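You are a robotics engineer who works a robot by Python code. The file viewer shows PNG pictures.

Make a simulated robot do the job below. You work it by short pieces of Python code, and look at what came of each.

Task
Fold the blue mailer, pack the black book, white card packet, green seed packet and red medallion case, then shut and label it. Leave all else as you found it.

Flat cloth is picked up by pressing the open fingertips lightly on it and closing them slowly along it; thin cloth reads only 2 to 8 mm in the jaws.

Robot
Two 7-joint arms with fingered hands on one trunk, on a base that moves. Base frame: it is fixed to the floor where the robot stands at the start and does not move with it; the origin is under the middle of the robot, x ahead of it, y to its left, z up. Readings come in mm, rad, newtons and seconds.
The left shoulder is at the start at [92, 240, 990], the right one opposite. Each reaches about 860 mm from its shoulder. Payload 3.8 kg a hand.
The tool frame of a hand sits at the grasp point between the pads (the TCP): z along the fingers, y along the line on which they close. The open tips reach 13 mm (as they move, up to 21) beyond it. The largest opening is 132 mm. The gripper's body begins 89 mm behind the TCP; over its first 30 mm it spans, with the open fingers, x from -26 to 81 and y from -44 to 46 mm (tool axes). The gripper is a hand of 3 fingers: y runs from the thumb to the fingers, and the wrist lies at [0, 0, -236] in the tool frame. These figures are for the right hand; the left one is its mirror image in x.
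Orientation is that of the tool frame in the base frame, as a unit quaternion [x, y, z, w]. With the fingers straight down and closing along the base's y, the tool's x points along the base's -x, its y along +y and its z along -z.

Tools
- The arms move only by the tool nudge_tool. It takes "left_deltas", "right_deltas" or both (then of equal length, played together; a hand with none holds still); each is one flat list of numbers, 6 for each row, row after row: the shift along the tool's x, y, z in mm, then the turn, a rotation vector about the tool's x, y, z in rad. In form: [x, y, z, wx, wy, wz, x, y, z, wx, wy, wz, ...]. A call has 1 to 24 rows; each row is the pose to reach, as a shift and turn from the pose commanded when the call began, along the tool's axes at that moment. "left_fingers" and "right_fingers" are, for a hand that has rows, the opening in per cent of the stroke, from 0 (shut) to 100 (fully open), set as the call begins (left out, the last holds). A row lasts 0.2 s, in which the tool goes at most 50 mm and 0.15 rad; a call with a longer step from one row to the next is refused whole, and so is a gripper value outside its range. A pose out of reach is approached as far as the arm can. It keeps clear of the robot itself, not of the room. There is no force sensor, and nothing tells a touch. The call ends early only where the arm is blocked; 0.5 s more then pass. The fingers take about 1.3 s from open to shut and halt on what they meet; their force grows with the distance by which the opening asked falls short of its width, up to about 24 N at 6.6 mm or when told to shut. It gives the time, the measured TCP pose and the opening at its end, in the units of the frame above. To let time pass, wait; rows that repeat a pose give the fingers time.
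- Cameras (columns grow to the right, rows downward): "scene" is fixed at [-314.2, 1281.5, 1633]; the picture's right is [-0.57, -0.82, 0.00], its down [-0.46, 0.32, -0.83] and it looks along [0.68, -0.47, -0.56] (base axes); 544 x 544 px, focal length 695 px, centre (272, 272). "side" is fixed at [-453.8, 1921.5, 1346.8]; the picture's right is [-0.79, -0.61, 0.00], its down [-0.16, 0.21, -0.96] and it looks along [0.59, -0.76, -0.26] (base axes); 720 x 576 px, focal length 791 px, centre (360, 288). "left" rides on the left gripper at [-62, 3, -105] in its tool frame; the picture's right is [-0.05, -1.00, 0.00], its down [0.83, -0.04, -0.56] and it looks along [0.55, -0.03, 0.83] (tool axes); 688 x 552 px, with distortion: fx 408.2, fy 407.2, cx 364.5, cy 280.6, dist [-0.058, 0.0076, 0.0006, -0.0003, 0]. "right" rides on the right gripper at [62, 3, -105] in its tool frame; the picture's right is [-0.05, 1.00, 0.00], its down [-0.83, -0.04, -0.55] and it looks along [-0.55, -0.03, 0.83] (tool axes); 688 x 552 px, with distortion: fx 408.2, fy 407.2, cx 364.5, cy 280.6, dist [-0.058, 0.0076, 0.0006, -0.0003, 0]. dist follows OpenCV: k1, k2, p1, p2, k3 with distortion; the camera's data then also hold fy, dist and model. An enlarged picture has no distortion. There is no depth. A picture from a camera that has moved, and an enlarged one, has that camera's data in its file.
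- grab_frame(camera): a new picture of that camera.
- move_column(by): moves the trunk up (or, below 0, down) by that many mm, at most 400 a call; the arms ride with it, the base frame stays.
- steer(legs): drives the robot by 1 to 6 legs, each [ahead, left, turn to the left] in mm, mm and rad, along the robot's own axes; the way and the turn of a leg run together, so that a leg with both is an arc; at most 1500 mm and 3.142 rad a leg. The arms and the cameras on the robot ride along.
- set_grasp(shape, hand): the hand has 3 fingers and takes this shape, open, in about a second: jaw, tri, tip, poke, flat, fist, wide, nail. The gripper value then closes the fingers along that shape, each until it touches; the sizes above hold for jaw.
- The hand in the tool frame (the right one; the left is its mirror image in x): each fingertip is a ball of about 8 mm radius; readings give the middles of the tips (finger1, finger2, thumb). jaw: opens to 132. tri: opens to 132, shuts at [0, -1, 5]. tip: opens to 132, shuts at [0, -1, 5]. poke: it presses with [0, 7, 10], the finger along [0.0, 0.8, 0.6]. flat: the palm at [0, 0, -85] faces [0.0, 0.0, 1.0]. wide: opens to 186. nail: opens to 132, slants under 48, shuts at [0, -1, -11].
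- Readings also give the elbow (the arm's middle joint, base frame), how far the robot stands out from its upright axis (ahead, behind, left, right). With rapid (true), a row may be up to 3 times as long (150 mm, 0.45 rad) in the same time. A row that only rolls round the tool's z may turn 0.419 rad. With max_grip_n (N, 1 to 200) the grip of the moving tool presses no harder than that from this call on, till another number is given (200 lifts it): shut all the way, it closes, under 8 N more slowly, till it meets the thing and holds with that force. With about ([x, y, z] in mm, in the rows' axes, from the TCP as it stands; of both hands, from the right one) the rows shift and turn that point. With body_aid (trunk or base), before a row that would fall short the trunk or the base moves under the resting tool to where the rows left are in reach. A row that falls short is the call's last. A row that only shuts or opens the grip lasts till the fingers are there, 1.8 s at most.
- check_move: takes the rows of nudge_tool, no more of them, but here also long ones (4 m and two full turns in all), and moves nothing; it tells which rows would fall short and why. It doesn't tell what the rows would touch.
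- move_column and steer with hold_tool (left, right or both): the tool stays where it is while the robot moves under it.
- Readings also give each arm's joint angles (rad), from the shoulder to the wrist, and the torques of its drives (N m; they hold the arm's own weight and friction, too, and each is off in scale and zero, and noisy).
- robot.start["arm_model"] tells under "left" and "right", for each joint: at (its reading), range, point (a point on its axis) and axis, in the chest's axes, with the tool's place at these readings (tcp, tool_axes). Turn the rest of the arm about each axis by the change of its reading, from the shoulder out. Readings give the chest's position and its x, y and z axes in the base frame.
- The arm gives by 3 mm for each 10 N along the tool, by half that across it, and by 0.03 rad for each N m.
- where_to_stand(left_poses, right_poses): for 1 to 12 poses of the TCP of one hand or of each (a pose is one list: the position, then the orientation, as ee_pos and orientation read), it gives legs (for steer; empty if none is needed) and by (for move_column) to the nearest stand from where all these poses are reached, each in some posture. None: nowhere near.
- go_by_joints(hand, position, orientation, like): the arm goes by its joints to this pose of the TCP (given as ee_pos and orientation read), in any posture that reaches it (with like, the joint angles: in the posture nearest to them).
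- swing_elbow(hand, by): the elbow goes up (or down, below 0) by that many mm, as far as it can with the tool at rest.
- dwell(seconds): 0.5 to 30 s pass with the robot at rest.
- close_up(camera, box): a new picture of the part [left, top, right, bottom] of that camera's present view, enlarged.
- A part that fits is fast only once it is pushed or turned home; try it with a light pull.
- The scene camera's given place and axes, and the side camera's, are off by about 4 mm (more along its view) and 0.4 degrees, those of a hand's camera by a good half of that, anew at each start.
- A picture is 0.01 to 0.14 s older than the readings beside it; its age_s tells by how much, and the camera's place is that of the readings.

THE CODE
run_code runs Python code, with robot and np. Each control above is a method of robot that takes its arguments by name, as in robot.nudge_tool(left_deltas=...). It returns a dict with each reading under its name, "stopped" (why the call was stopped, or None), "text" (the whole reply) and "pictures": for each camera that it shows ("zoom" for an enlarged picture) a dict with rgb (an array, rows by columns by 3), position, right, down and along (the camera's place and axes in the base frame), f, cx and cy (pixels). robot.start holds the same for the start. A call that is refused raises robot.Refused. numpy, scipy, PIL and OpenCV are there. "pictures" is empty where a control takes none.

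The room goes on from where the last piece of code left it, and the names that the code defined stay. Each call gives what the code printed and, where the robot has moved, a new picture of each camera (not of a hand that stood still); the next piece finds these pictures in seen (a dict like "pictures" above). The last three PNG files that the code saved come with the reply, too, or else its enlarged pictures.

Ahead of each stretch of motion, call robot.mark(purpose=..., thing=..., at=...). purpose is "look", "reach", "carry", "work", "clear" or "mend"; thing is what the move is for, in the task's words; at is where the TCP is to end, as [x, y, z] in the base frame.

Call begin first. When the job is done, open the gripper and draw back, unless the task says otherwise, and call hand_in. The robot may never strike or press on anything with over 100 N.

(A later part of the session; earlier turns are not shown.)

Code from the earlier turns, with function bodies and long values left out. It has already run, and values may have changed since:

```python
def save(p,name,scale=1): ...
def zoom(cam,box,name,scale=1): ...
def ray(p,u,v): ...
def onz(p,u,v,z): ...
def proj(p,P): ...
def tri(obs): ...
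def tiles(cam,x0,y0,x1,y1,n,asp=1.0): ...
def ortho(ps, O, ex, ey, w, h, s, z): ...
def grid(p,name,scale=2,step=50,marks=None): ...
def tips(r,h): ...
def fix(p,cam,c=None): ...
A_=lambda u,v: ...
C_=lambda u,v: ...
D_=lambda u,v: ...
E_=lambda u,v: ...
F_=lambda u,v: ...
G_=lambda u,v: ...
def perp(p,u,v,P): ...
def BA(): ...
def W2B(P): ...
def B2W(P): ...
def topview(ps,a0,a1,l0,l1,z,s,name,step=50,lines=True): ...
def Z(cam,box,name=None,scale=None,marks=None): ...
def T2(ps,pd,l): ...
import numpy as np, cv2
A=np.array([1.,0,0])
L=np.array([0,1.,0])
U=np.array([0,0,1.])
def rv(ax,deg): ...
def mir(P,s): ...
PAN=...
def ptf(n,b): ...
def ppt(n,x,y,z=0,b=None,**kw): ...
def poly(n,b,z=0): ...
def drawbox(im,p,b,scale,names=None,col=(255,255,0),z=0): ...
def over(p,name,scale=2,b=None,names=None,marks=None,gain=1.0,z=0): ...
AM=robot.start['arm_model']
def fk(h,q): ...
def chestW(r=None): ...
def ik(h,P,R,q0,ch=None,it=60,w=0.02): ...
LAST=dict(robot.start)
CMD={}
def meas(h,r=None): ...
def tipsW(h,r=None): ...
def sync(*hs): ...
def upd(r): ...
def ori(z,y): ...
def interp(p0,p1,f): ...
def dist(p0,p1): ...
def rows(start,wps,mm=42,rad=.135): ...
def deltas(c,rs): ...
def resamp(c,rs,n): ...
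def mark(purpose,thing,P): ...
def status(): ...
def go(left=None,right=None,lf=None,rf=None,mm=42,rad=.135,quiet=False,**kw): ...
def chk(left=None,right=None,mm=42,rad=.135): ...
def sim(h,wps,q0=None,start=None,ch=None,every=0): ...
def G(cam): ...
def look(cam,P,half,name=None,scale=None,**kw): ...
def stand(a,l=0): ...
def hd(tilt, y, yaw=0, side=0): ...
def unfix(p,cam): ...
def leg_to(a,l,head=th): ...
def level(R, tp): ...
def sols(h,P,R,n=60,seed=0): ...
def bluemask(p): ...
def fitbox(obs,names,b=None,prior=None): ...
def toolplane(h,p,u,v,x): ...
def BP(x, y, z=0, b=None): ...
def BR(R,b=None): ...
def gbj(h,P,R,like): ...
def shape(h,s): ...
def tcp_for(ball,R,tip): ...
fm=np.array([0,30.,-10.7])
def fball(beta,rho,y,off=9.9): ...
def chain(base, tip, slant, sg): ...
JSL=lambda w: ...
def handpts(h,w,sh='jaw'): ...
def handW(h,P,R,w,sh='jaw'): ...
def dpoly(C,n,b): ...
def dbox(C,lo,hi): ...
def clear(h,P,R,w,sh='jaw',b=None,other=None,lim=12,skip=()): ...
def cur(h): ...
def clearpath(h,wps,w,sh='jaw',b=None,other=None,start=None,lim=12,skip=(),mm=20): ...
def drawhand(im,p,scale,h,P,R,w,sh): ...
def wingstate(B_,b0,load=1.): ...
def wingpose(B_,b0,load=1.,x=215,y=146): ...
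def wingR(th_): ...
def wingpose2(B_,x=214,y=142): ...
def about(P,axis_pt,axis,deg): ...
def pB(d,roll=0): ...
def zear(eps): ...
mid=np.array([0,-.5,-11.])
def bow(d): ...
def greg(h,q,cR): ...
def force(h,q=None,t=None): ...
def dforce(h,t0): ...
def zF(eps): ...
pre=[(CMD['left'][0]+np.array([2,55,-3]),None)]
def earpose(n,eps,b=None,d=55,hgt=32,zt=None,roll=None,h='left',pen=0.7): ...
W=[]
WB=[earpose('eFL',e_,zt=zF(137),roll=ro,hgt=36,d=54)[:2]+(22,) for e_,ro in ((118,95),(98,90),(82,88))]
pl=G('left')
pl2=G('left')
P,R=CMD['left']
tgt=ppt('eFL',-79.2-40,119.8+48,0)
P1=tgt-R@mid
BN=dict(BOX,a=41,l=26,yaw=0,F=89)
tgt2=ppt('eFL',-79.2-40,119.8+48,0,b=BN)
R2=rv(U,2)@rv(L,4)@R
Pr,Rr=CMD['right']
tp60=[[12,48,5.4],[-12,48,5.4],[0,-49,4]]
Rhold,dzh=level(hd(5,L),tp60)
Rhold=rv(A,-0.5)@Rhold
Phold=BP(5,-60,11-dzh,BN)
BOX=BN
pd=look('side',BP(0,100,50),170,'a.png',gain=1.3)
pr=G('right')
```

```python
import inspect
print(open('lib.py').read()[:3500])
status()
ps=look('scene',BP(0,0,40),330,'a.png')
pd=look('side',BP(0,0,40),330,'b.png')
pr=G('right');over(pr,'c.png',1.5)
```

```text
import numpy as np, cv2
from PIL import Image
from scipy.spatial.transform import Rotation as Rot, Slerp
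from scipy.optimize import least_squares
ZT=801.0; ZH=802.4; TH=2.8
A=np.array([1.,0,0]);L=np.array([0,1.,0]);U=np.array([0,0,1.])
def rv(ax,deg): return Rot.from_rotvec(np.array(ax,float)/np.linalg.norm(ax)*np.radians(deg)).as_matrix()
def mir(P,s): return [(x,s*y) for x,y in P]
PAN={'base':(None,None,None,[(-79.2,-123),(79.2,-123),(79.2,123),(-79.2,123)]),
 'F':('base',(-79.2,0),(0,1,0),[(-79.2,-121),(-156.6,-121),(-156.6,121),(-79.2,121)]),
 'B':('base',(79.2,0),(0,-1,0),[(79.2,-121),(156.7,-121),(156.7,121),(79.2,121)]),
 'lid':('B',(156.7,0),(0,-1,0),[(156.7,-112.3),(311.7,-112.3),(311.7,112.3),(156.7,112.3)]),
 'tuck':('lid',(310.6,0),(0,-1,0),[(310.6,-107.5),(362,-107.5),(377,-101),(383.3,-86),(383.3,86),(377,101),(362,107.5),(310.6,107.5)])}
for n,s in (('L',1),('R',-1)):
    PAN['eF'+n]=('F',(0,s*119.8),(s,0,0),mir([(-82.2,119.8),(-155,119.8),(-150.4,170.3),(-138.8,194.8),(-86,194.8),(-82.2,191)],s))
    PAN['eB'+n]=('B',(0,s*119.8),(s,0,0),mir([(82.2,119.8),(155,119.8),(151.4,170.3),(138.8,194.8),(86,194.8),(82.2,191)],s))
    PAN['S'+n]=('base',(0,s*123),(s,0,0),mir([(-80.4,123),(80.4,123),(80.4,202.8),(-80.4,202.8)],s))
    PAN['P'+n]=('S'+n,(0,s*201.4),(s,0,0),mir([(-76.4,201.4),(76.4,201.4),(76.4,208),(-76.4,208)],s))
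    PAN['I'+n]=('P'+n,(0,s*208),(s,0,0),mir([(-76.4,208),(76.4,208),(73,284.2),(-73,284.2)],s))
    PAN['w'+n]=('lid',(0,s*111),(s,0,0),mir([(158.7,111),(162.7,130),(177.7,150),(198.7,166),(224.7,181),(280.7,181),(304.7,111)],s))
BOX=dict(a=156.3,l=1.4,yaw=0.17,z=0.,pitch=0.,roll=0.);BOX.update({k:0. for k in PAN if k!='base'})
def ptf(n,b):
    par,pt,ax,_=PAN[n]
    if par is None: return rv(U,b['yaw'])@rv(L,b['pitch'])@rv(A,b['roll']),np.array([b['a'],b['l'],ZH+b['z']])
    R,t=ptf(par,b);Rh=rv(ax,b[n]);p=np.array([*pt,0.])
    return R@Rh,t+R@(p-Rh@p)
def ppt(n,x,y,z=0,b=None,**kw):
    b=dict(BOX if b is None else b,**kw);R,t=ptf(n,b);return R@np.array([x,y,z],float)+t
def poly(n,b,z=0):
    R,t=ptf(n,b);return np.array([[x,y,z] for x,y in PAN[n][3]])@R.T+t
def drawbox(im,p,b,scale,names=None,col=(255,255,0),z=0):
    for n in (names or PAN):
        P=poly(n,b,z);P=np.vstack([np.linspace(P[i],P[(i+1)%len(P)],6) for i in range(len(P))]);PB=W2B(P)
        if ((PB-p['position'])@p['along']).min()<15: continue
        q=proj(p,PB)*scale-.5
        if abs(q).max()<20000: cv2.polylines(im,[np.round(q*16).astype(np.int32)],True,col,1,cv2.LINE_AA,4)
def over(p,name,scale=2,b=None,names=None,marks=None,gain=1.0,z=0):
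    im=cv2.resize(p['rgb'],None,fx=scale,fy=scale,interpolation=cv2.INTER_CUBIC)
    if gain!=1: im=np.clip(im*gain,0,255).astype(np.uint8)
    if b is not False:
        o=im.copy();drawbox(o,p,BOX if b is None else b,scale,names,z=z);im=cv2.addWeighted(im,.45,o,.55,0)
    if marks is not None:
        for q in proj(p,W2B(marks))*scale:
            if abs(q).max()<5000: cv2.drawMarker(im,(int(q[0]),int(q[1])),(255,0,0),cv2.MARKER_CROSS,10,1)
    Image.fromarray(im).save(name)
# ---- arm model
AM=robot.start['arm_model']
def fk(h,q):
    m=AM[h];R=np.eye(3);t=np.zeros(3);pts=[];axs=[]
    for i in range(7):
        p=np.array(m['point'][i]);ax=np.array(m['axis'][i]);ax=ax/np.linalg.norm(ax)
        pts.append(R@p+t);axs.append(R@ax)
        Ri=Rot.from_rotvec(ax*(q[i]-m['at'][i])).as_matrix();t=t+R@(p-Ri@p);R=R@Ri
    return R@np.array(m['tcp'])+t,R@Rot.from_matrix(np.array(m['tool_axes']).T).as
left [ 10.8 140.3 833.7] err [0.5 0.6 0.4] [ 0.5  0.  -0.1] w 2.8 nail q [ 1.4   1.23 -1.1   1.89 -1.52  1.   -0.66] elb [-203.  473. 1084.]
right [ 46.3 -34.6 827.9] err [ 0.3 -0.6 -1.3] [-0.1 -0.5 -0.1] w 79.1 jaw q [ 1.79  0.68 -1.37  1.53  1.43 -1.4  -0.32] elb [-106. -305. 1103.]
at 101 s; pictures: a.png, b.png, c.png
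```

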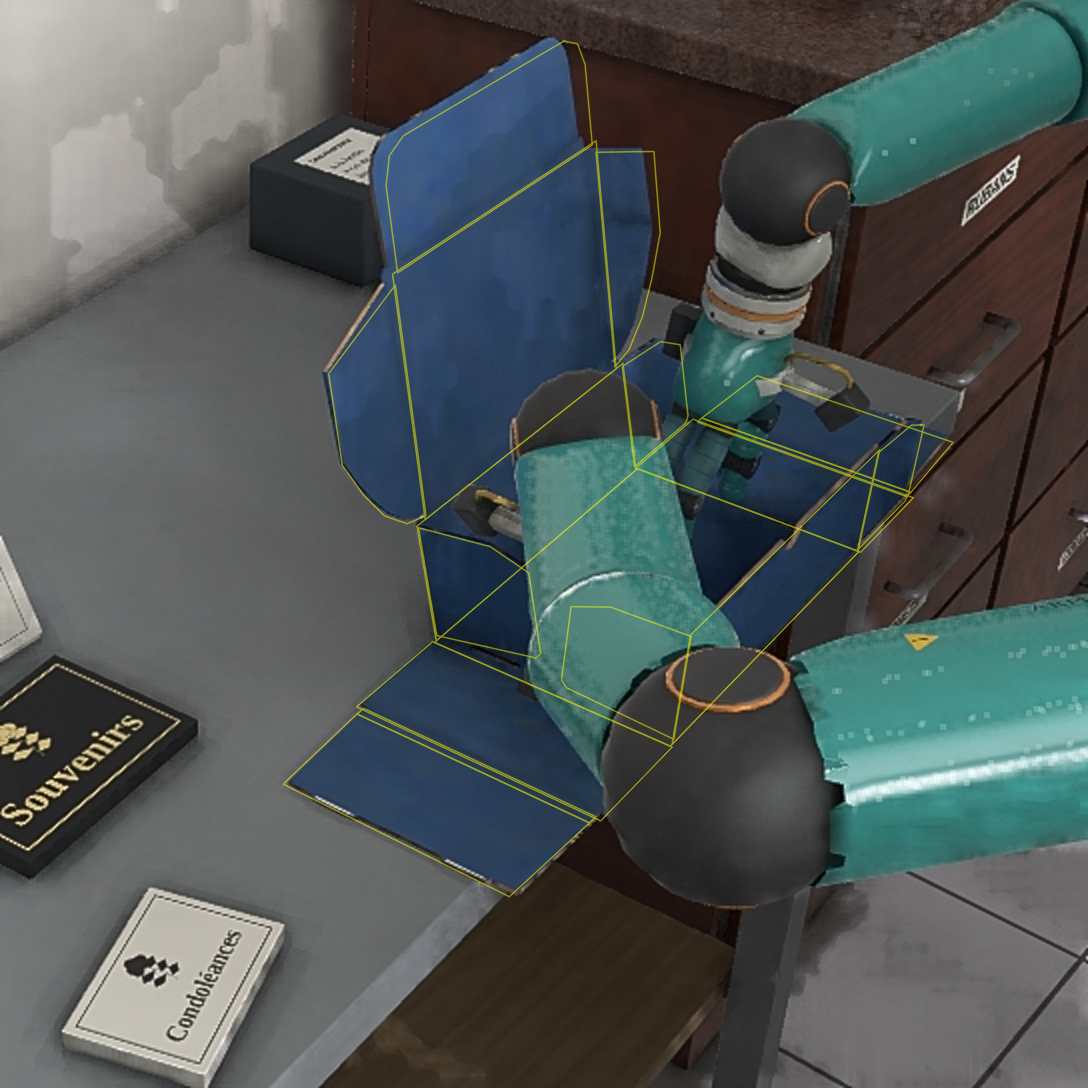

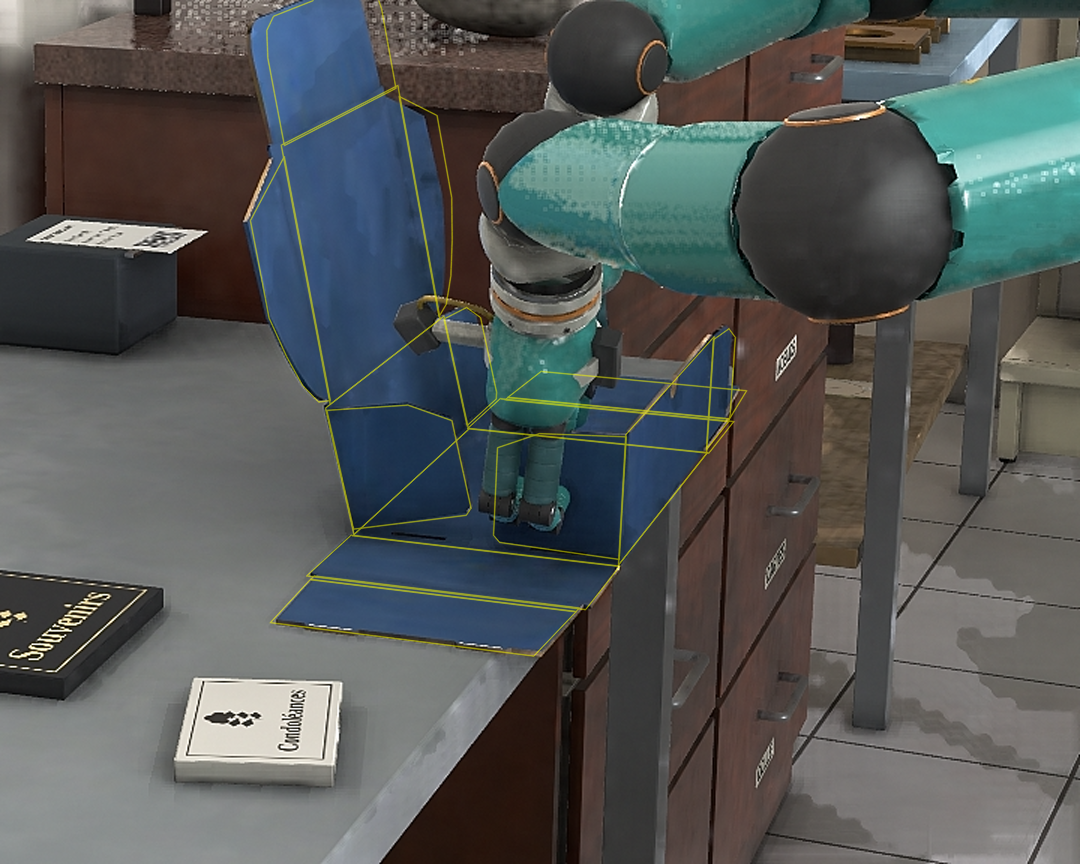

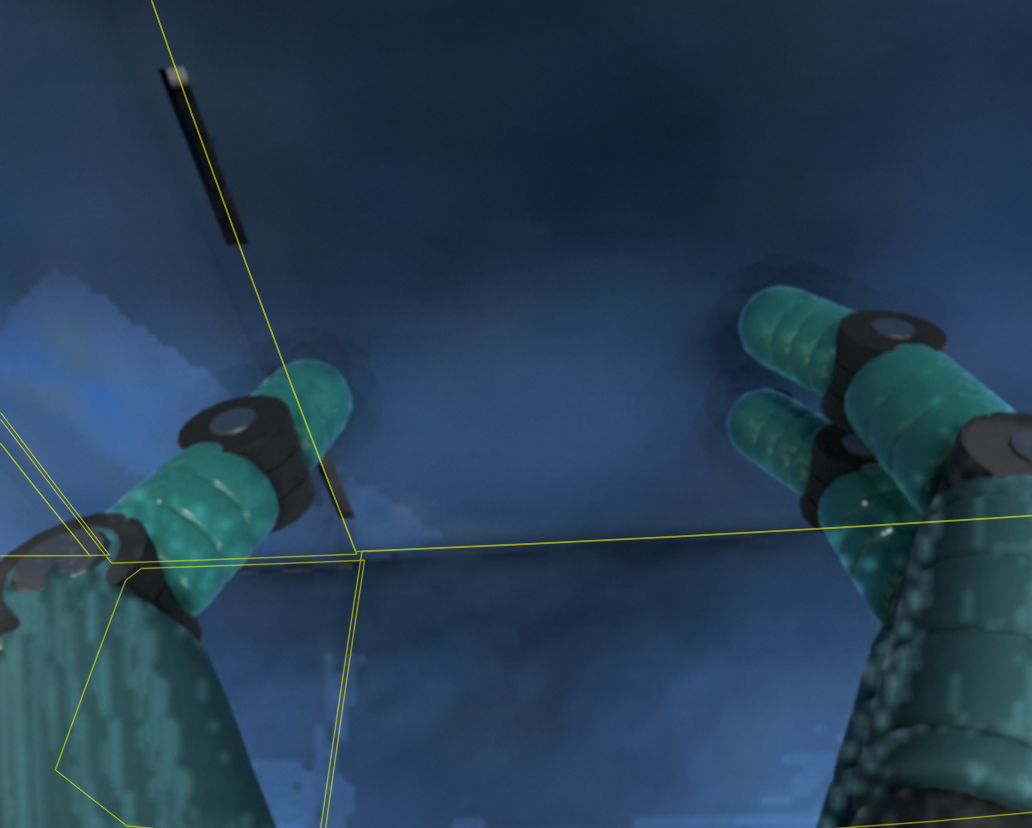

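```python
print(Phold,Rhold.round(2),CMD['right'][0])
print(tipsW('right').round(1))
t0R=np.array(LAST['right_joint torques'] if 'right_joint torques' in LAST else [0]*7)
print([k for k in LAST if 'right' in k])
```

```text
[ 46.        -34.        817.2187086] [[-1.   -0.    0.09]
 [-0.    1.    0.02]
 [-0.09  0.02 -1.  ]] [ 46.        -34.        829.2187086]
[[ 35.   11.7 822.3]
 [ 58.5  11.9 824.9]
 [ 46.6 -84.1 823.6]]
['right_ee_pos', 'right_orientation', 'right_grip_width', 'right_shape', 'right_fingertips', 'right_joint angles', 'right_joint torques', 'right_elbow', "right joints allow a turn about the tool's z of"]
at 101 s; pictures: none, as the robot has not moved
```

```python
mark('work','blue mailer: hold the base down',Phold-U*9)
go(right=[(Phold+U*1,Rhold,12),(Phold-U*9,Rhold,5)])
print(dforce('right',t0R),tipsW('right').round(1))
ps=look('scene',BP(0,0,40),330,'a.png')
pr=G('right');over(pr,'c.png',1.5)
pl=G('left');over(pl,'b.png',1.5)
```

```text
left [ 10.4 140.3 834. ] err [0.  0.6 0.7] [ 0.5 -0.3 -0. ] w 2.8 nail q [ 1.39  1.23 -1.1   1.89 -1.52  1.   -0.66] elb [-203.  473. 1084.]
right [ 47.5 -32.8 817. ] err [1.5 1.2 8.8] [ 0.1 -0.3  0.2] w 77.8 jaw q [ 1.77  0.67 -1.37  1.51  1.42 -1.39 -0.34] elb [-103. -304. 1091.]
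(array([  5. ,   4.3, -25.1]), array([-0.68,  0.29, -0.03])) [[ 36.   13.4 811.6]
 [ 59.6  13.7 814.2]
 [ 48.  -82.4 812.5]]
at 102 s; pictures: scene, right, side, a.png, c.png, b.png
```

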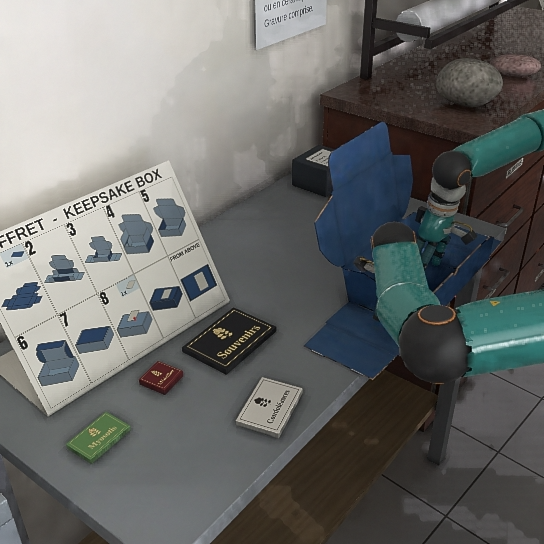

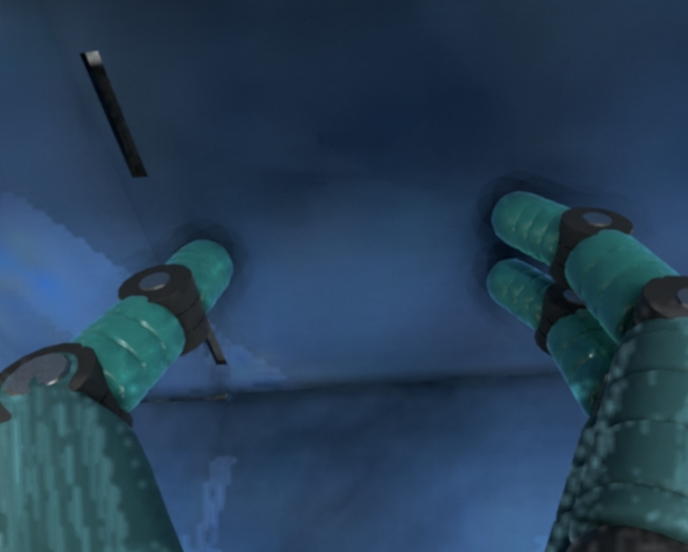

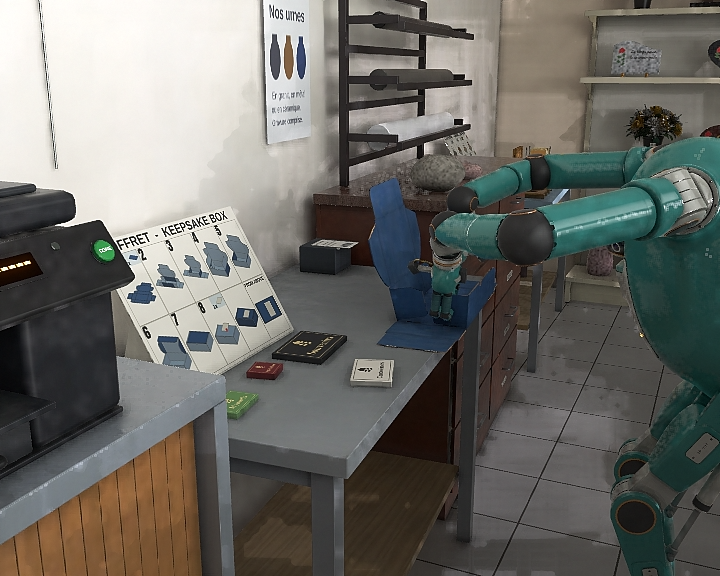

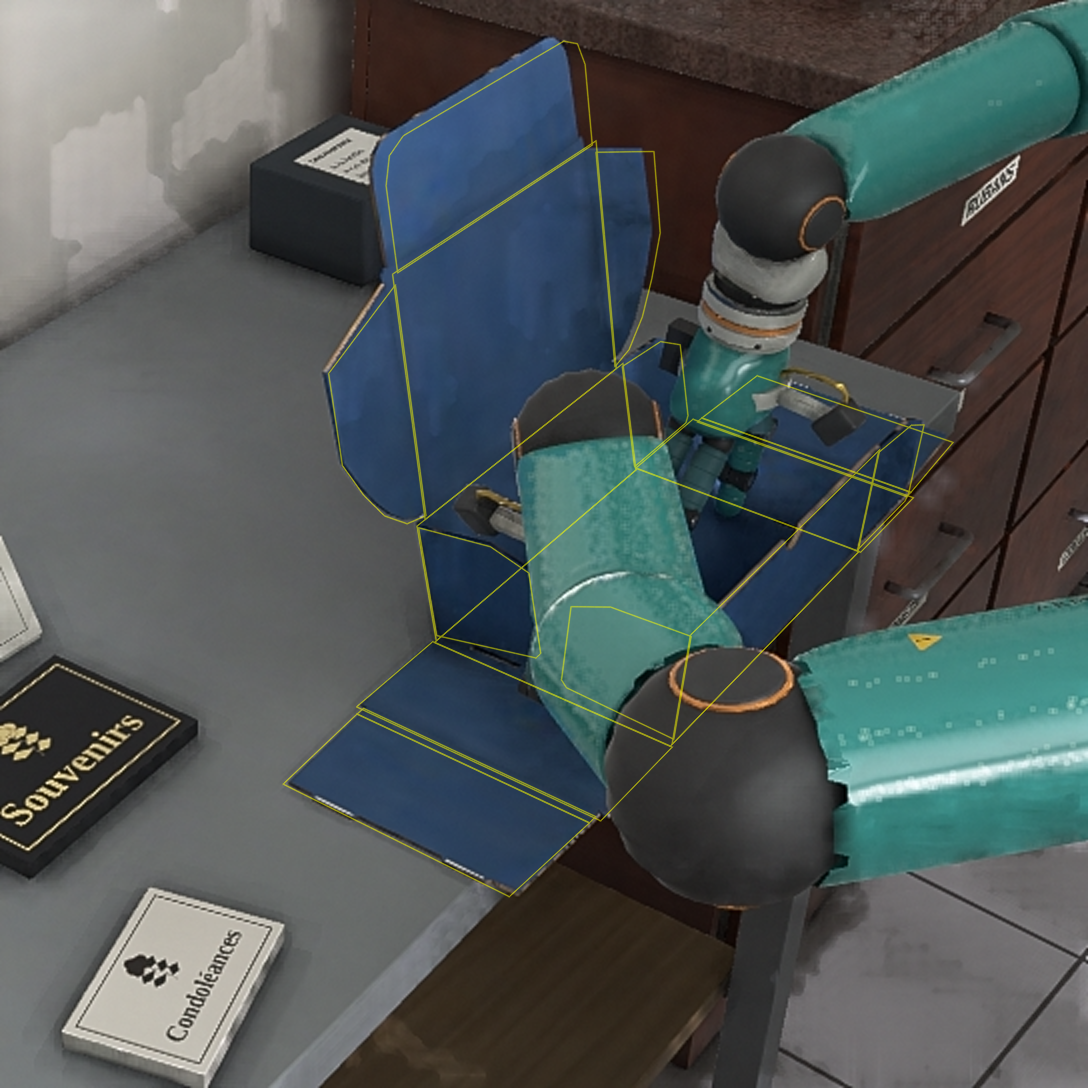

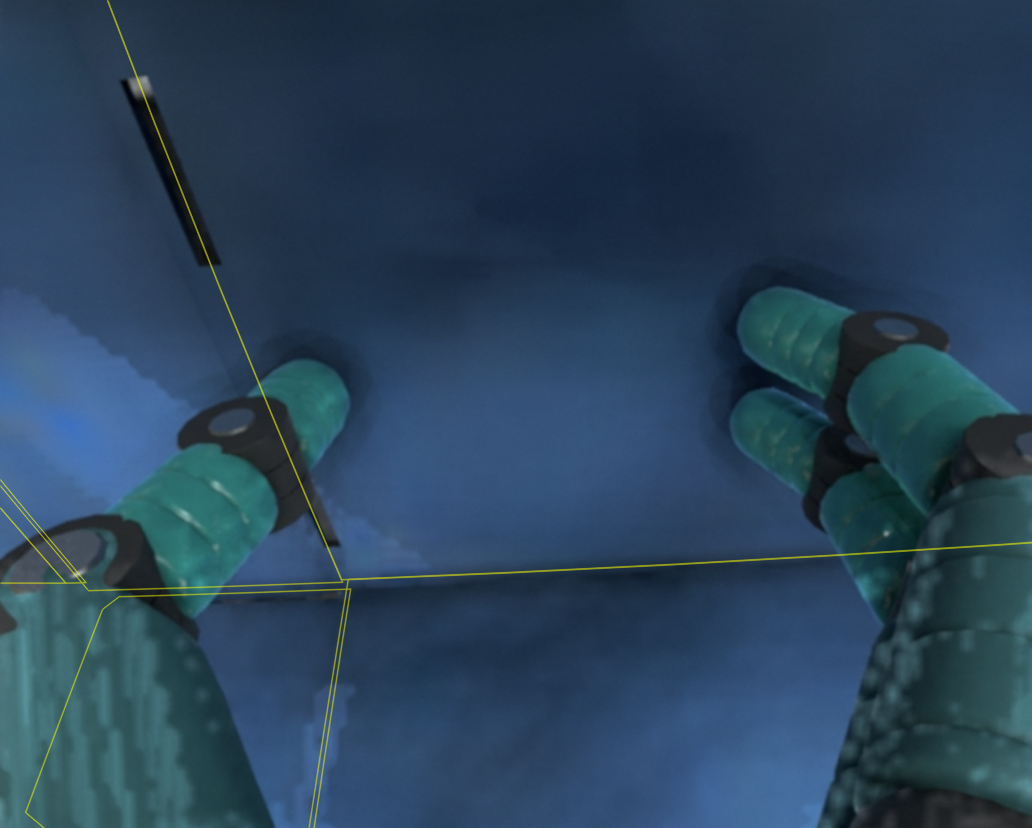

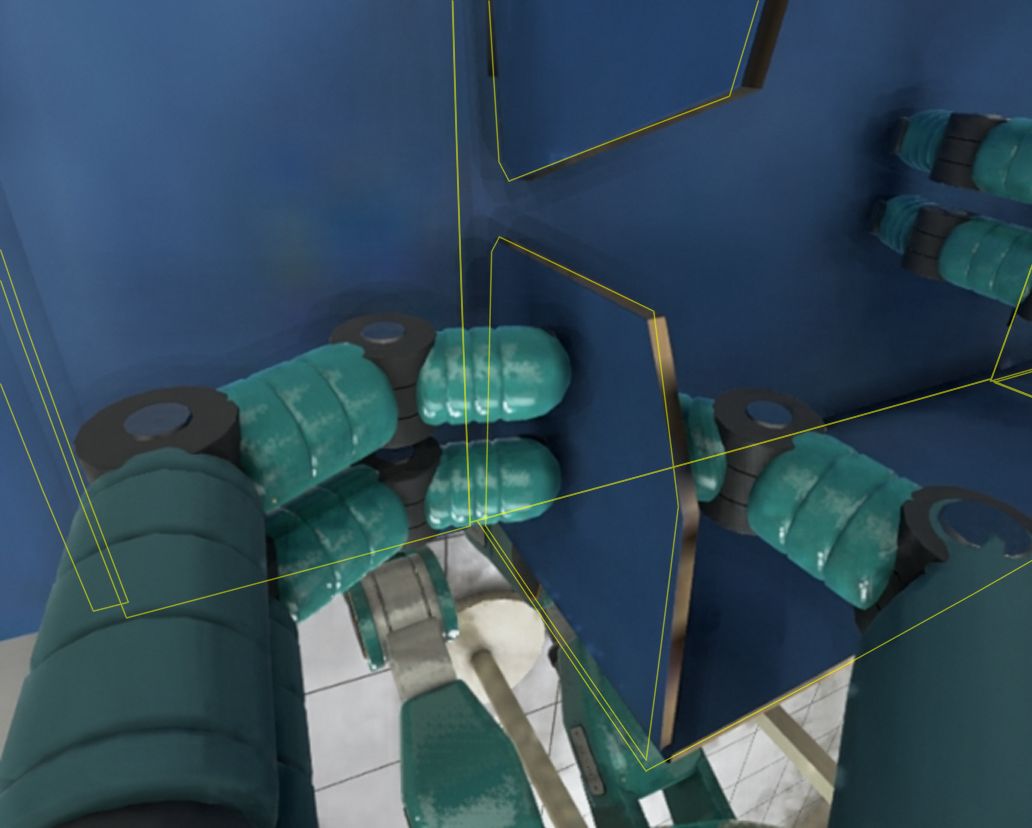

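```python
p1=look('scene',BP(0,250,0),110,'a.png',b=False,gain=1.3)
p2=look('side',BP(0,250,0),110,'b.png',b=False,gain=1.3)
p3=look('scene',BP(-60,-170,30),110,'c.png',b=False,gain=1.5)
```

```text
at 102 s; pictures: a.png, b.png, c.png
```

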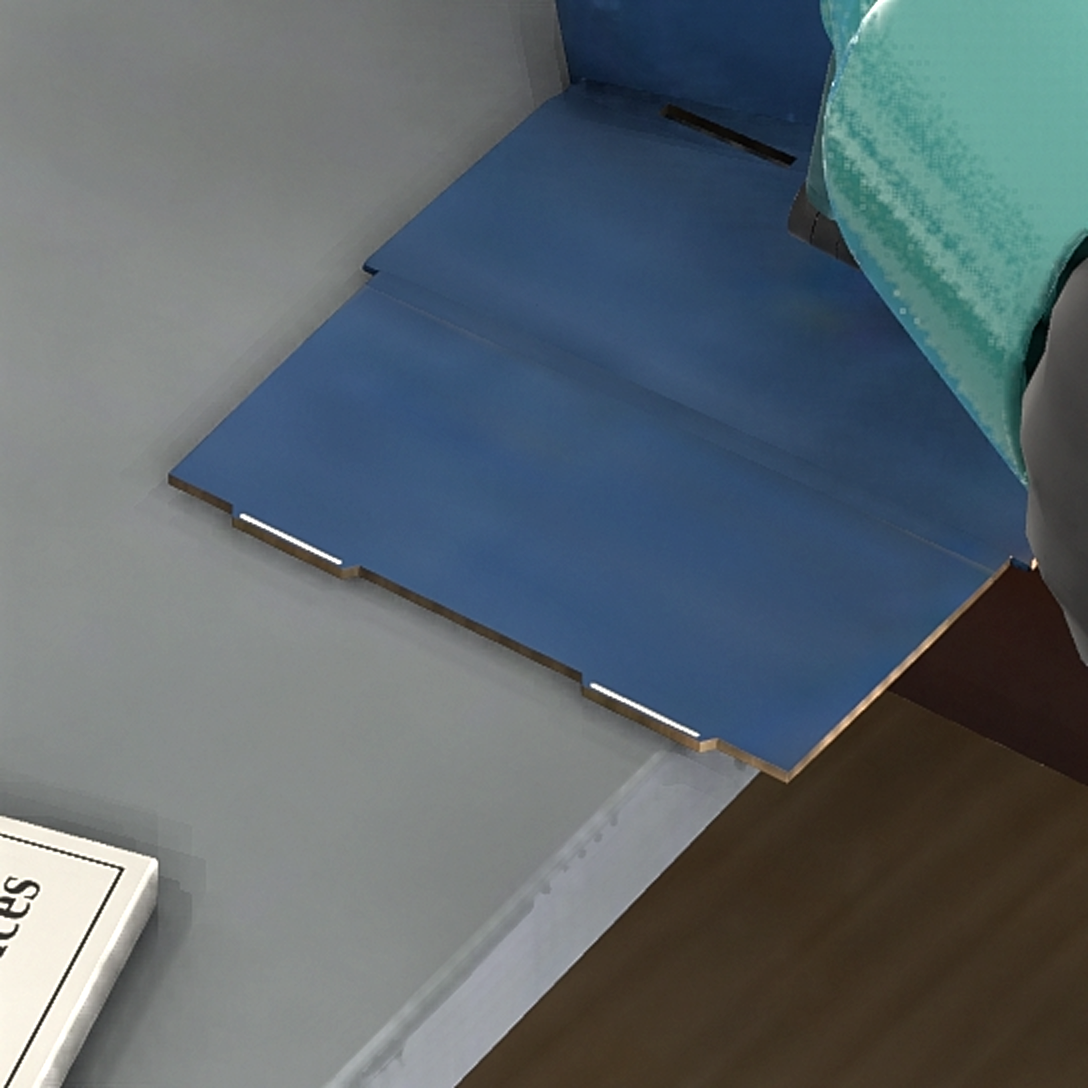

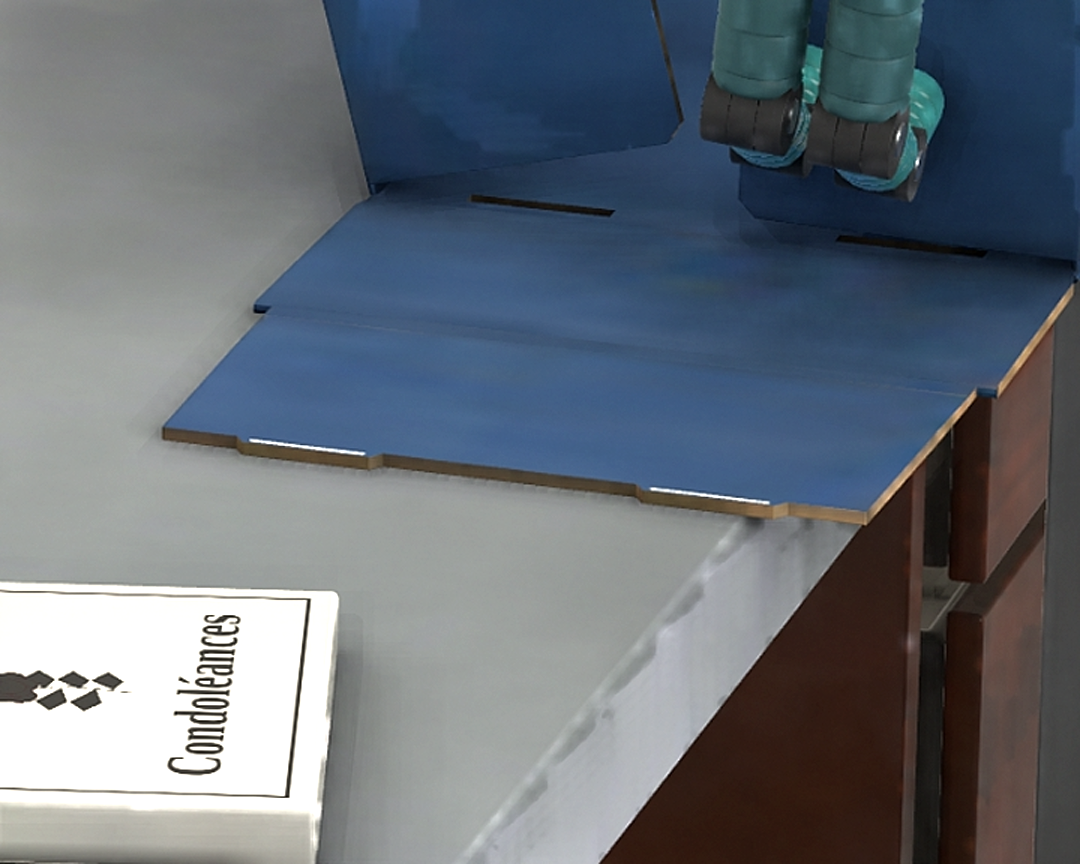

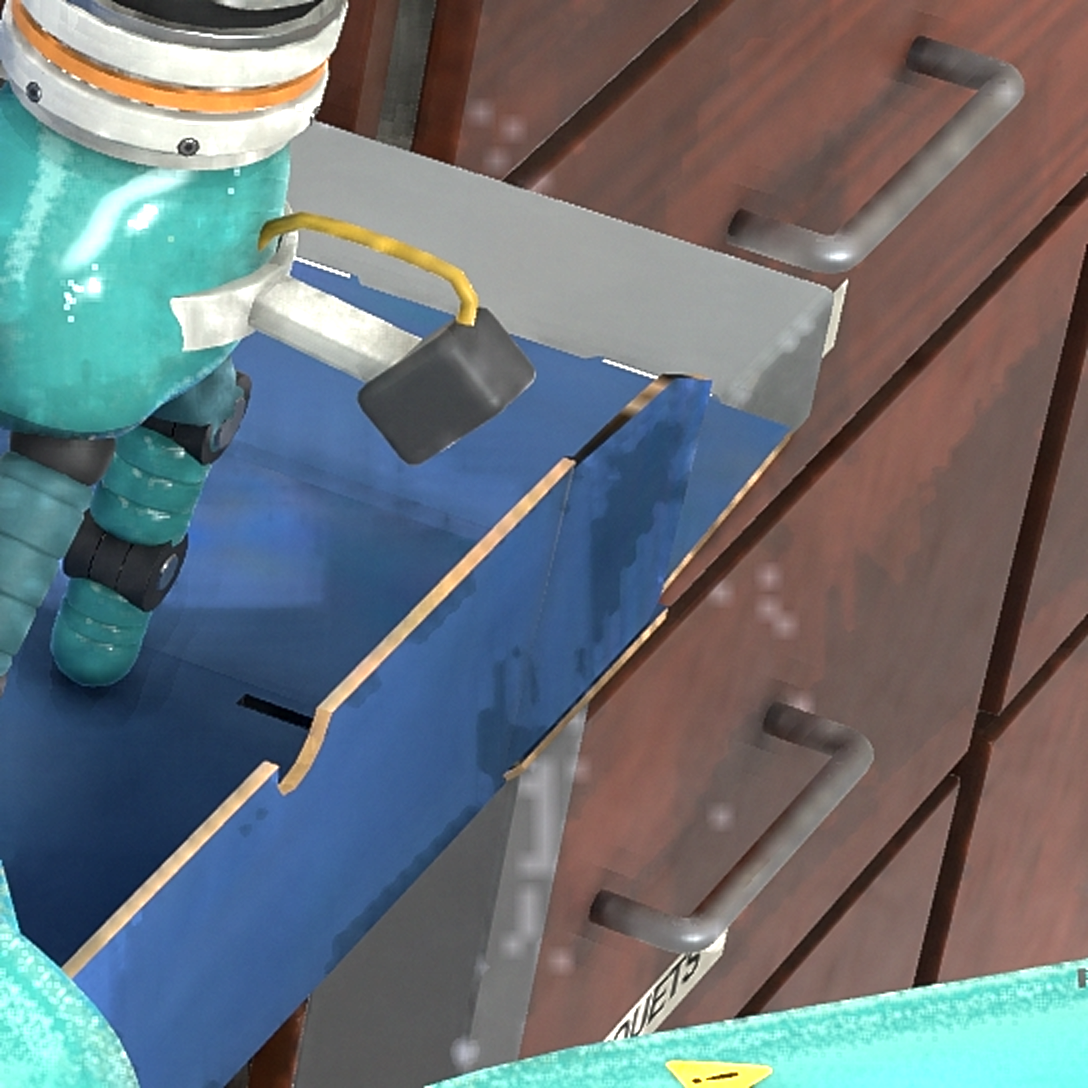

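```python
obs=[(p1,2,169,474,'IL',(73,284.2,1.4)),(p1,2,789,772,'IL',(-73,284.2,1.4)),(p1,2,364,265,'SL',(80.4,202.8,1.4)),
(p2,1.5,163,428,'IL',(73,284.2,1.4)),(p2,1.5,866,511,'IL',(-73,284.2,1.4)),(p2,1.5,255,304,'SL',(80.4,202.8,1.4)),(p2,1.5,998,388,'SL',(-80.4,202.8,1.4)),
(p3,2,791,430,'IR',(-73,-284.2,1.4)),(p3,2,666,608,'SR',(-80.4,-202.8,1.4)),(p3,2,572,459,'F',(-156.6,-119.8,0))]
b=fitbox(obs,['a','l','yaw','F']);BOX.update(b)
for p,sc,u,v in ((p1,2,663,750),(p1,2,330,1080),(p2,1.5,742,518),(p2,1.5,455,860),(p3,2,833,290)):
    try: print(B2W(onz(p,u/sc,v/sc,801)).round(1))
    except Exception as e: print(e)
print(ppt('IL',-73,284.2),ppt('IL',-74,265),ppt('IR',-73,-284.2))
print(AM['left']['range'],AM['right']['range'])
```

```text
{'a': 42.6, 'l': 23.0, 'yaw': 0.9, 'F': 88.3} res [0.5 0.3 0.2 0.2 0.2 0.4 0.5 0.5 1.2 0.8]
[-10.7 312.8 801. ]
[-10.4 424.7 801. ]
[-11.2 310.6 801. ]
[-11.2 498.4 801. ]
[  -8.2 -327.9  801. ]
[-34.9831997  305.97999218 802.4       ] [-35.67371353 286.76637225 802.4       ] [ -25.82496259 -262.34622286  802.4       ]
[[-1.15192, 2.96706], [-0.40143, 2.56563], [-2.56563, 2.56563], [0.03491, 2.51327], [-2.86234, 2.86234], [-2.00713, 2.00713], [-3.00197, 3.00197]] [[-1.15192, 2.96706], [-0.40143, 2.56563], [-2.56563, 2.56563], [0.03491, 2.51327], [-2.86234, 2.86234], [-2.00713, 2.00713], [-3.00197, 3.00197]]
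at 102 s; pictures: none, as the robot has not moved
```

```python
lib3='''
from scipy.optimize import minimize
KC=0.004*1000 # N mm/deg for side creases
def hingeE(th,pl):
    # elasto-plastic with hardening; returns energy and new plastic angle
    Y=31.8;Hh=0.176
    e=th-pl;f=abs(e-Hh*pl)-Y
    d=0. if f<=0 else np.sign(e-Hh*pl)*f/(1+Hh);p=pl+d
    return KC*np.pi/180*(.5*(th-p)**2+.5*Hh*p*p+Y*abs(d)),p
def sidesim(h,n,wps,b=None,st=None,every=2,mm=7,other=None,lim=8,sh='jaw'):
    b=dict(b or BOX);N=['S'+n,'P'+n,'I'+n];x=np.array([b[k] for k in N]);pl=np.array(st if st is not None else x,float);s=1 if n=='L' else -1
    seq=[]
    for w0,w1 in zip(wps[:-1],wps[1:]):
        rs=rows(w0[:2],[w1[:2]],mm,.05)
        if abs(w1[2]-w0[2])>len(rs)*3: rs=resamp(w0[:2],rs,int(abs(w1[2]-w0[2])/3)+1)
        seq+=[(P,R,w0[2]+(w1[2]-w0[2])*(i+1)/len(rs)) for i,(P,R) in enumerate(rs)]
    Rb,tb=ptf('base',b);out=[]
    for i,(P,R,w) in enumerate(seq):
        C,r_,NN=handW(h,P,R,w,sh)
        def pens(x):
            bb=dict(b,**dict(zip(N,x)));return [np.maximum(r_-dpoly(C,k,bb),0) for k in N]
        def E(x):
            e=sum(hingeE(x[j],pl[j])[0] for j in range(3))+sum(.5*8*(p.max()**2) for p in pens(x))
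            return e+20*max(x[0]-90.5,0)**2+20*min(x[0],0)**2+2*max(x[1]-95,0)**2+20*max(x.sum()-271,0)**2
        x=minimize(E,x,method='Powell',options=dict(xtol=.02,ftol=1e-6,direc=np.eye(3)*.3)).x if 0 else least_sq(E,x)
        pl=np.array([hingeE(x[j],pl[j])[1] for j in range(3)]);b.update(zip(N,map(float,x)))
        if i%every==0 or i==len(seq)-1:
            cs=[]
            for k,p in zip(N,pens(x)):
                if p.max()>.01:
                    j=p.argmax();Rk,tk=ptf(k,b);Q=(C[j]-tk)@Rk;cs.append(f'{k}:{NN[j]} {8*p[j]:.1f}N x{Q[0]:.0f} d{abs(Q[1])-abs(PAN[k][1][1]):.0f}')
            th=(C[NN=='thT'][0]-tb)@Rb;fi=(C[NN=='f1T'][0]/2+C[NN=='f2T'][0]/2-tb)@Rb
            print(i,'th',th.round(0),'fi',fi.round(0),x.round(0),cs,clear(h,P,R,w,sh,b,other,lim,N))
        out.append(dict(b))
    return out,pl
def least_sq(E,x):
    x=np.array(x,float)
    for it in range(40):
        h_=.05;I=np.eye(3)*h_;f0=E(x);fp=np.array([E(x+d) for d in I]);fm_=np.array([E(x-d) for d in I]);g=(fp-fm_)/2/h_;H=np.diag((fp+fm_-2*f0)/h_**2)
        for i in range(3):
            for j in range(i): H[i,j]=H[j,i]=(E(x+I[i]+I[j])-fp[i]-fp[j]+f0)/h_**2
        w_,V=np.linalg.eigh(H);d=-V@((V.T@g)/np.maximum(w_,.008));d*=min(1,3/max(abs(d).max(),1e-9));t=1
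        while E(x+t*d)>f0 and t>1e-3: t/=2
        x=x+t*d
        if abs(t*d).max()<.02: break
    return x
def thpose(th,z,y,w,s=1,b=None):
    m=np.array([1,s,1.]);R=BR(ori(np.array(z)*m,np.array(y)*m),b);return (BP(*(np.array(th)*m),b=b)-R@np.array([0,-(w/2+8.6),4.3]),R,w)
'''
open('lib3.py','w').write(lib3);exec(lib3)
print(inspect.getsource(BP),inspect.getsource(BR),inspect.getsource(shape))
w=38
TW=[thpose((-100,282,-14),(.66,-.68,-.3),(0,0,-1),w),
thpose((-68,266,-14),(.66,-.68,-.3),(0,0,-1),w),
thpose((-68,262,20),(.62,-.68,-.38),(0,.1,-1),w),
thpose((-66,247,65),(.55,-.68,-.48),(0,.4,-1),w),
thpose((-48,212,108),(.42,-.68,-.6),(0,.7,-.7),w),
thpose((-28,158,135),(.3,-.62,-.72),(0,.8,-.6),w),
thpose((-14,100,134),(.2,-.55,-.8),(0,.86,-.5),w),
thpose((-10,84,115),(.15,-.5,-.85),(0,.86,-.5),w),
thpose((-10,84,92),(.15,-.5,-.85),(0,.86,-.5),w),
thpose((-10,80,62),(.15,-.35,-.9),(0,.9,-.3),w),
thpose((-10,79,36),(.15,-.17,-.95),(0,1,-.17),w),
thpose((-10,106,34),(.15,0,-.95),(0,1,0),10)]
import time;t=time.time()
out,pl=sidesim('left','L',TW,other=cur('right'),every=3);print(time.time()-t)
```

```text
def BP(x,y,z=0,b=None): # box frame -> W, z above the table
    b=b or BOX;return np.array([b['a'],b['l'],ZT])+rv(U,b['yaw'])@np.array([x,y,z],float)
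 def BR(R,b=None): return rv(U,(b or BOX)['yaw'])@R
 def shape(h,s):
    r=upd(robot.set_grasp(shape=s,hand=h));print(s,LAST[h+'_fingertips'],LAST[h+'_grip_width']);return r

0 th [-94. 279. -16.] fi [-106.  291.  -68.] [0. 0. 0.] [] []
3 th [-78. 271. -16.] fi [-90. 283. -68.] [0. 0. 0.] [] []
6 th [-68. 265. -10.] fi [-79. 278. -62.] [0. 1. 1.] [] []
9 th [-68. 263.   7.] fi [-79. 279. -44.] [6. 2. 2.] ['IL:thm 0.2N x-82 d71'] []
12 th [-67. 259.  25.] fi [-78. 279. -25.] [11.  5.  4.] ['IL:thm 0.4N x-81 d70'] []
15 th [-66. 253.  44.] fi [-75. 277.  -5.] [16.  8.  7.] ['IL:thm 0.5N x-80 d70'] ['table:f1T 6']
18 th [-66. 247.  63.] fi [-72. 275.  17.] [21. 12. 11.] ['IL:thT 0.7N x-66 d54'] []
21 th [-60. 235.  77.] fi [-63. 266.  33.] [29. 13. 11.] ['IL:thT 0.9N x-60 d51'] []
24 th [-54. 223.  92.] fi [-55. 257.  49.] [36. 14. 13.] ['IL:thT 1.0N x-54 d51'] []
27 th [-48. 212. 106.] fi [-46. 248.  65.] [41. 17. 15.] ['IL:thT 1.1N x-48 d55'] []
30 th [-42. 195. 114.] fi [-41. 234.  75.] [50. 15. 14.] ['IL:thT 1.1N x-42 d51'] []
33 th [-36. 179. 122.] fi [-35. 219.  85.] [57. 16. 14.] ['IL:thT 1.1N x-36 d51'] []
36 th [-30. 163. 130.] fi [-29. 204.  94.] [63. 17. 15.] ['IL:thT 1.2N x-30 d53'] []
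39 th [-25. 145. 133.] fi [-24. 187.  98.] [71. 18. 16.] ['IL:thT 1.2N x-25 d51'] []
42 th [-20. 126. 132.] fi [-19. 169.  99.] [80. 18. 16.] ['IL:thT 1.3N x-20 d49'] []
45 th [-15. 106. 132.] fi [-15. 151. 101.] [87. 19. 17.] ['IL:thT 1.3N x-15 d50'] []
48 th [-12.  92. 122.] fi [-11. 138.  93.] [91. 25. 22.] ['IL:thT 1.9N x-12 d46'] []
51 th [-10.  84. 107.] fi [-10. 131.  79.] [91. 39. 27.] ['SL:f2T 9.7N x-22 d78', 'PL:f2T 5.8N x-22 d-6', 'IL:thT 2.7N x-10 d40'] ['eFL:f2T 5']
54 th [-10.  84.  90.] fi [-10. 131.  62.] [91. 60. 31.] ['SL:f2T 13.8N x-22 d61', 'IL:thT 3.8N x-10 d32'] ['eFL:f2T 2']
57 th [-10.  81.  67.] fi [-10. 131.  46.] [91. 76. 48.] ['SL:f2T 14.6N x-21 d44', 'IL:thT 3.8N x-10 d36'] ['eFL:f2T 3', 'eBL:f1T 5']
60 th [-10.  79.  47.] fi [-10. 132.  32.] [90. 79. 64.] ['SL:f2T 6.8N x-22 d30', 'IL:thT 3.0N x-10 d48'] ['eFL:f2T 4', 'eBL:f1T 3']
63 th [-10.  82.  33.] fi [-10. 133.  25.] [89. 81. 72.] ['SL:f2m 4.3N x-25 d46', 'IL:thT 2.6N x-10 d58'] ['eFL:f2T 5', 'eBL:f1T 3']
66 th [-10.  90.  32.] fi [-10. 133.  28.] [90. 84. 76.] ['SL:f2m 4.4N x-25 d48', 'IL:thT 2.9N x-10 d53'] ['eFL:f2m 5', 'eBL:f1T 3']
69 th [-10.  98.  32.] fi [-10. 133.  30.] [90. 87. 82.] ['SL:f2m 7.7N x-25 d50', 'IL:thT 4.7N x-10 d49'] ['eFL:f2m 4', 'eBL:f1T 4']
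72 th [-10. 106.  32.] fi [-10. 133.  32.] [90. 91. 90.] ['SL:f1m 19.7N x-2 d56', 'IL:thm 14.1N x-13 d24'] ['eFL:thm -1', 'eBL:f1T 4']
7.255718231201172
at 102 s; pictures: none, as the robot has not moved
```

```python
def sidepath(s,w=38,xo=-67,b=None,xe=-8):
    T=lambda *a:thpose(*a,s=s,b=b)
    return [T((xo-30,284,-15),(.66,-.68,-.3),(0,0,-1),w),
T((xo,266,-14),(.66,-.68,-.3),(0,0,-1),w),
T((xo,262,20),(.62,-.68,-.38),(0,.1,-1),w),
T((xo+1,247,66),(.55,-.68,-.48),(0,.4,-1),w),
T((-48,212,108),(.42,-.68,-.6),(0,.7,-.7),w),
T((-28,160,136),(.3,-.62,-.72),(0,.8,-.6),w),
T((xe-5,108,136),(.18,-.55,-.8),(0,.86,-.5),w),
T((xe,89,118),(.12,-.5,-.85),(0,.86,-.5),w),
T((xe,87,93),(.1,-.5,-.85),(0,.86,-.5),w),
T((xe,83,63),(.1,-.35,-.9),(0,.9,-.3),w),
T((xe,80.5,36),(.1,-.15,-.95),(0,1,-.15),w)]
TW=sidepath(1)
P0,R0=CMD['left']
Pup=np.array([12,142,897.]);Rmid=interp((P0,R0),TW[0][:2],.35)[1];Rmid2=interp((P0,R0),TW[0][:2],.8)[1]
tr=[(Pup,R0),(np.array([-15,250,900.]),Rmid),(np.array([-75,320,830.]),Rmid2),TW[0][:2]]
q=sim('left',tr,every=2)
q=sim('left',[x[:2] for x in TW[1:]],q0=q,start=TW[0][:2],every=2)
clearpath('left',tr[:2],44,'nail',other=cur('right'))
print('--');print(clear('left',*tr[1],132,'jaw',other=cur('right'),lim=30))
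clearpath('left',tr[2:],60,'jaw',other=cur('right'),start=tr[1])
out,pl=sidesim('left','L',TW,other=cur('right'),every=4,lim=14)
```

```text
[ 11. 141. 865.] [ 1.44  1.26 -1.08  1.9  -1.46  1.04 -0.66] 0.0 [-209.  476. 1097.]
   [  3. 178. 898.] [ 1.36  1.43 -0.99  1.97 -1.33  0.95 -0.71] 0.0 [-252.  509. 1120.]
   [-15. 250. 900.] [ 1.05  1.72 -0.89  2.02 -0.97  0.64 -1.04] 0.0 [-334.  544. 1155.]
   [-45. 285. 865.] [ 0.62  1.83 -0.77  2.06 -0.22  0.37 -1.79] 0.0 [-373.  550. 1171.]
   [-75. 320. 830.] [ 0.12  1.8  -0.54  2.01  0.59  0.48 -2.64] 0.0 [-396.  556. 1155.]
   [-68. 314. 761.] [ 0.1   1.41 -0.52  1.84  0.45  0.47 -2.64] 0.0 [-432.  554. 1035.]
left rows 11 worst 0.0 margins [1.25 0.73 1.49 0.45 1.4  0.91 0.36] end q [ 0.1   1.41 -0.52  1.84  0.45  0.47 -2.64] elbow [-432.  554. 1035.]
   [-37. 297. 762.] [ 0.22  1.36 -0.56  1.82  0.37  0.39 -2.54] 0.0 [-414.  549. 1017.]
   [-35. 291. 821.] [ 0.28  1.62 -0.54  1.99  0.26  0.28 -2.39] 0.0 [-393.  559. 1099.]
   [-25. 276. 861.] [ 0.64  1.77 -0.81  2.06 -0.05  0.27 -2.09] 0.0 [-367.  552. 1151.]
   [-10. 256. 891.] [ 1.09  1.78 -1.1   2.06 -0.61  0.37 -1.56] 0.0 [-346.  545. 1167.]
   [ 11. 206. 922.] [ 1.44  1.63 -1.2   2.02 -1.1   0.64 -0.95] 0.0 [-294.  528. 1162.]
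   [ 27. 156. 925.] [ 1.61  1.42 -1.23  1.91 -1.23  0.88 -0.76] 0.0 [-231.  494. 1150.]
   [ 32. 136. 884.] [ 1.62  1.27 -1.28  1.81 -1.28  0.94 -0.73] 0.0 [-198.  468. 1131.]
   [ 33. 133. 858.] [ 1.69  1.19 -1.36  1.81 -1.44  1.02 -0.6 ] 0.0 [-178.  446. 1133.]
   [ 32. 131. 837.] [ 1.77  1.07 -1.46  1.78 -1.59  1.16 -0.44] 0.0 [-152.  412. 1136.]
left rows 17 worst 0.0 margins [1.2  0.78 1.11 0.45 1.28 0.85 0.46] end q [ 1.77  1.07 -1.46  1.78 -1.59  1.16 -0.44] elbow [-152.  412. 1136.]
--
[]
0 th [-91. 280. -17.] fi [-102.  292.  -69.] [0. 0. 0.] [] []
4 th [-67. 266. -16.] fi [-78. 277. -68.] [0. 0. 0.] [] ['table:thT 7']
8 th [-67. 263.   7.] fi [-78. 279. -44.] [8. 1. 1.] [] ['table:thT 9']
12 th [-66. 258.  30.] fi [-76. 278. -20.] [11.  7.  6.] ['IL:thm 0.4N x-80 d70'] ['table:f1T 8']
16 th [-66. 250.  53.] fi [-73. 276.   5.] [19.  9.  9.] ['IL:thm 1.0N x-81 d76'] ['table:f1T 7']
20 th [-62. 239.  73.] fi [-66. 269.  28.] [28. 11. 11.] ['IL:thm 0.6N x-76 d77'] []
24 th [-54. 223.  92.] fi [-55. 257.  49.] [36. 14. 13.] ['IL:thT 1.0N x-54 d51'] []
28 th [-45. 206. 109.] fi [-44. 243.  69.] [45. 15. 14.] ['IL:thT 1.0N x-45 d53'] []
32 th [-37. 183. 122.] fi [-36. 222.  84.] [56. 15. 14.] ['IL:thT 1.1N x-37 d51'] []
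36 th [-28. 160. 134.] fi [-27. 201.  99.] [64. 18. 16.] ['IL:thT 1.1N x-28 d56'] []
40 th [-20. 134. 134.] fi [-19. 177. 101.] [76. 18. 16.] ['IL:thT 1.3N x-20 d51'] []
44 th [-13. 108. 134.] fi [-12. 153. 103.] [86. 19. 17.] ['IL:thT 1.3N x-13 d52'] []
48 th [ -8.  89. 116.] fi [ -8. 136.  88.] [91. 29. 26.] ['IL:thT 2.4N x-8 d43'] []
52 th [-8. 87. 91.] fi [ -8. 134.  63.] [89. 60. 31.] ['SL:f2T 0.3N x-20 d62', 'IL:thT 3.9N x-8 d31'] ['eFL:f2T 6', 'eBL:f1T 9']
56 th [-8. 83. 61.] fi [ -8. 134.  41.] [88. 77. 55.] ['SL:f2T 4.6N x-20 d40', 'IL:thT 3.5N x-8 d40'] ['eFL:f2T 6', 'eBL:f1T 5']
60 th [-8. 81. 39.] fi [ -8. 135.  28.] [86. 79. 69.] ['SL:f2m 3.3N x-22 d50', 'IL:thT 2.6N x-8 d57'] ['eFL:f2T 7', 'eBL:f1T 4']
61 th [-8. 81. 34.] fi [ -8. 135.  25.] [87. 80. 71.] ['SL:f2m 3.5N x-22 d47', 'IL:thT 2.5N x-8 d60'] ['eFL:f2T 7', 'eBL:f1T 3']
at 102 s; pictures: none, as the robot has not moved
```

```python
mark('clear','blue mailer: left front ear',tr[1][0])
go(left=[(P0+U*0.5,R0)],lf=30,max_grip_n=200,quiet=True)
go(left=[(Pup,R0,25),tr[1]],quiet=True)
shape('left','jaw')
mark('reach','blue mailer: left side flap',TW[0][0])
go(left=tr[2:],lf=29)
print(tipsW('left').round(1),LAST['left_fingertips'],dforce('right',t0R))
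ps=look('scene',BP(0,120,20),260,'a.png')
pd=look('side',BP(0,160,20),260,'b.png')
pl=G('left');over(pl,'c.png',1.5)
```

```text
jaw [[-11.7, 71.9, 5.2], [11.8, 74.6, 6.3], [-0.2, -74.7, 4.8]] 130.9
left [-66.4 313.1 761. ] err [ 1.3 -1.1  0. ] [ 0.1 -0.4  0. ] w 43.3 jaw q [ 0.13  1.42 -0.57  1.83  0.51  0.48 -2.7 ] elb [-424.  552. 1036.]
right [ 46.9 -33.2 818.1] err [0.9 0.8 9.9] [-0.  -0.4  0. ] w 77.3 jaw q [ 1.76  0.67 -1.38  1.51  1.42 -1.38 -0.34] elb [-102. -305. 1095.]
[[-60.7 323.8 732.6]
 [-77.1 307.2 731.6]
 [-56.5 303.7 791.4]] [[-11.5, 28.2, 5.1], [11.8, 29.0, 5.5], [-0.6, -33.1, 4.0]] (array([  3. ,   3.3, -22.8]), array([-0.27, -0.18,  0.06]))
at 109 s; pictures: scene, left, side, a.png, b.png, c.png
```

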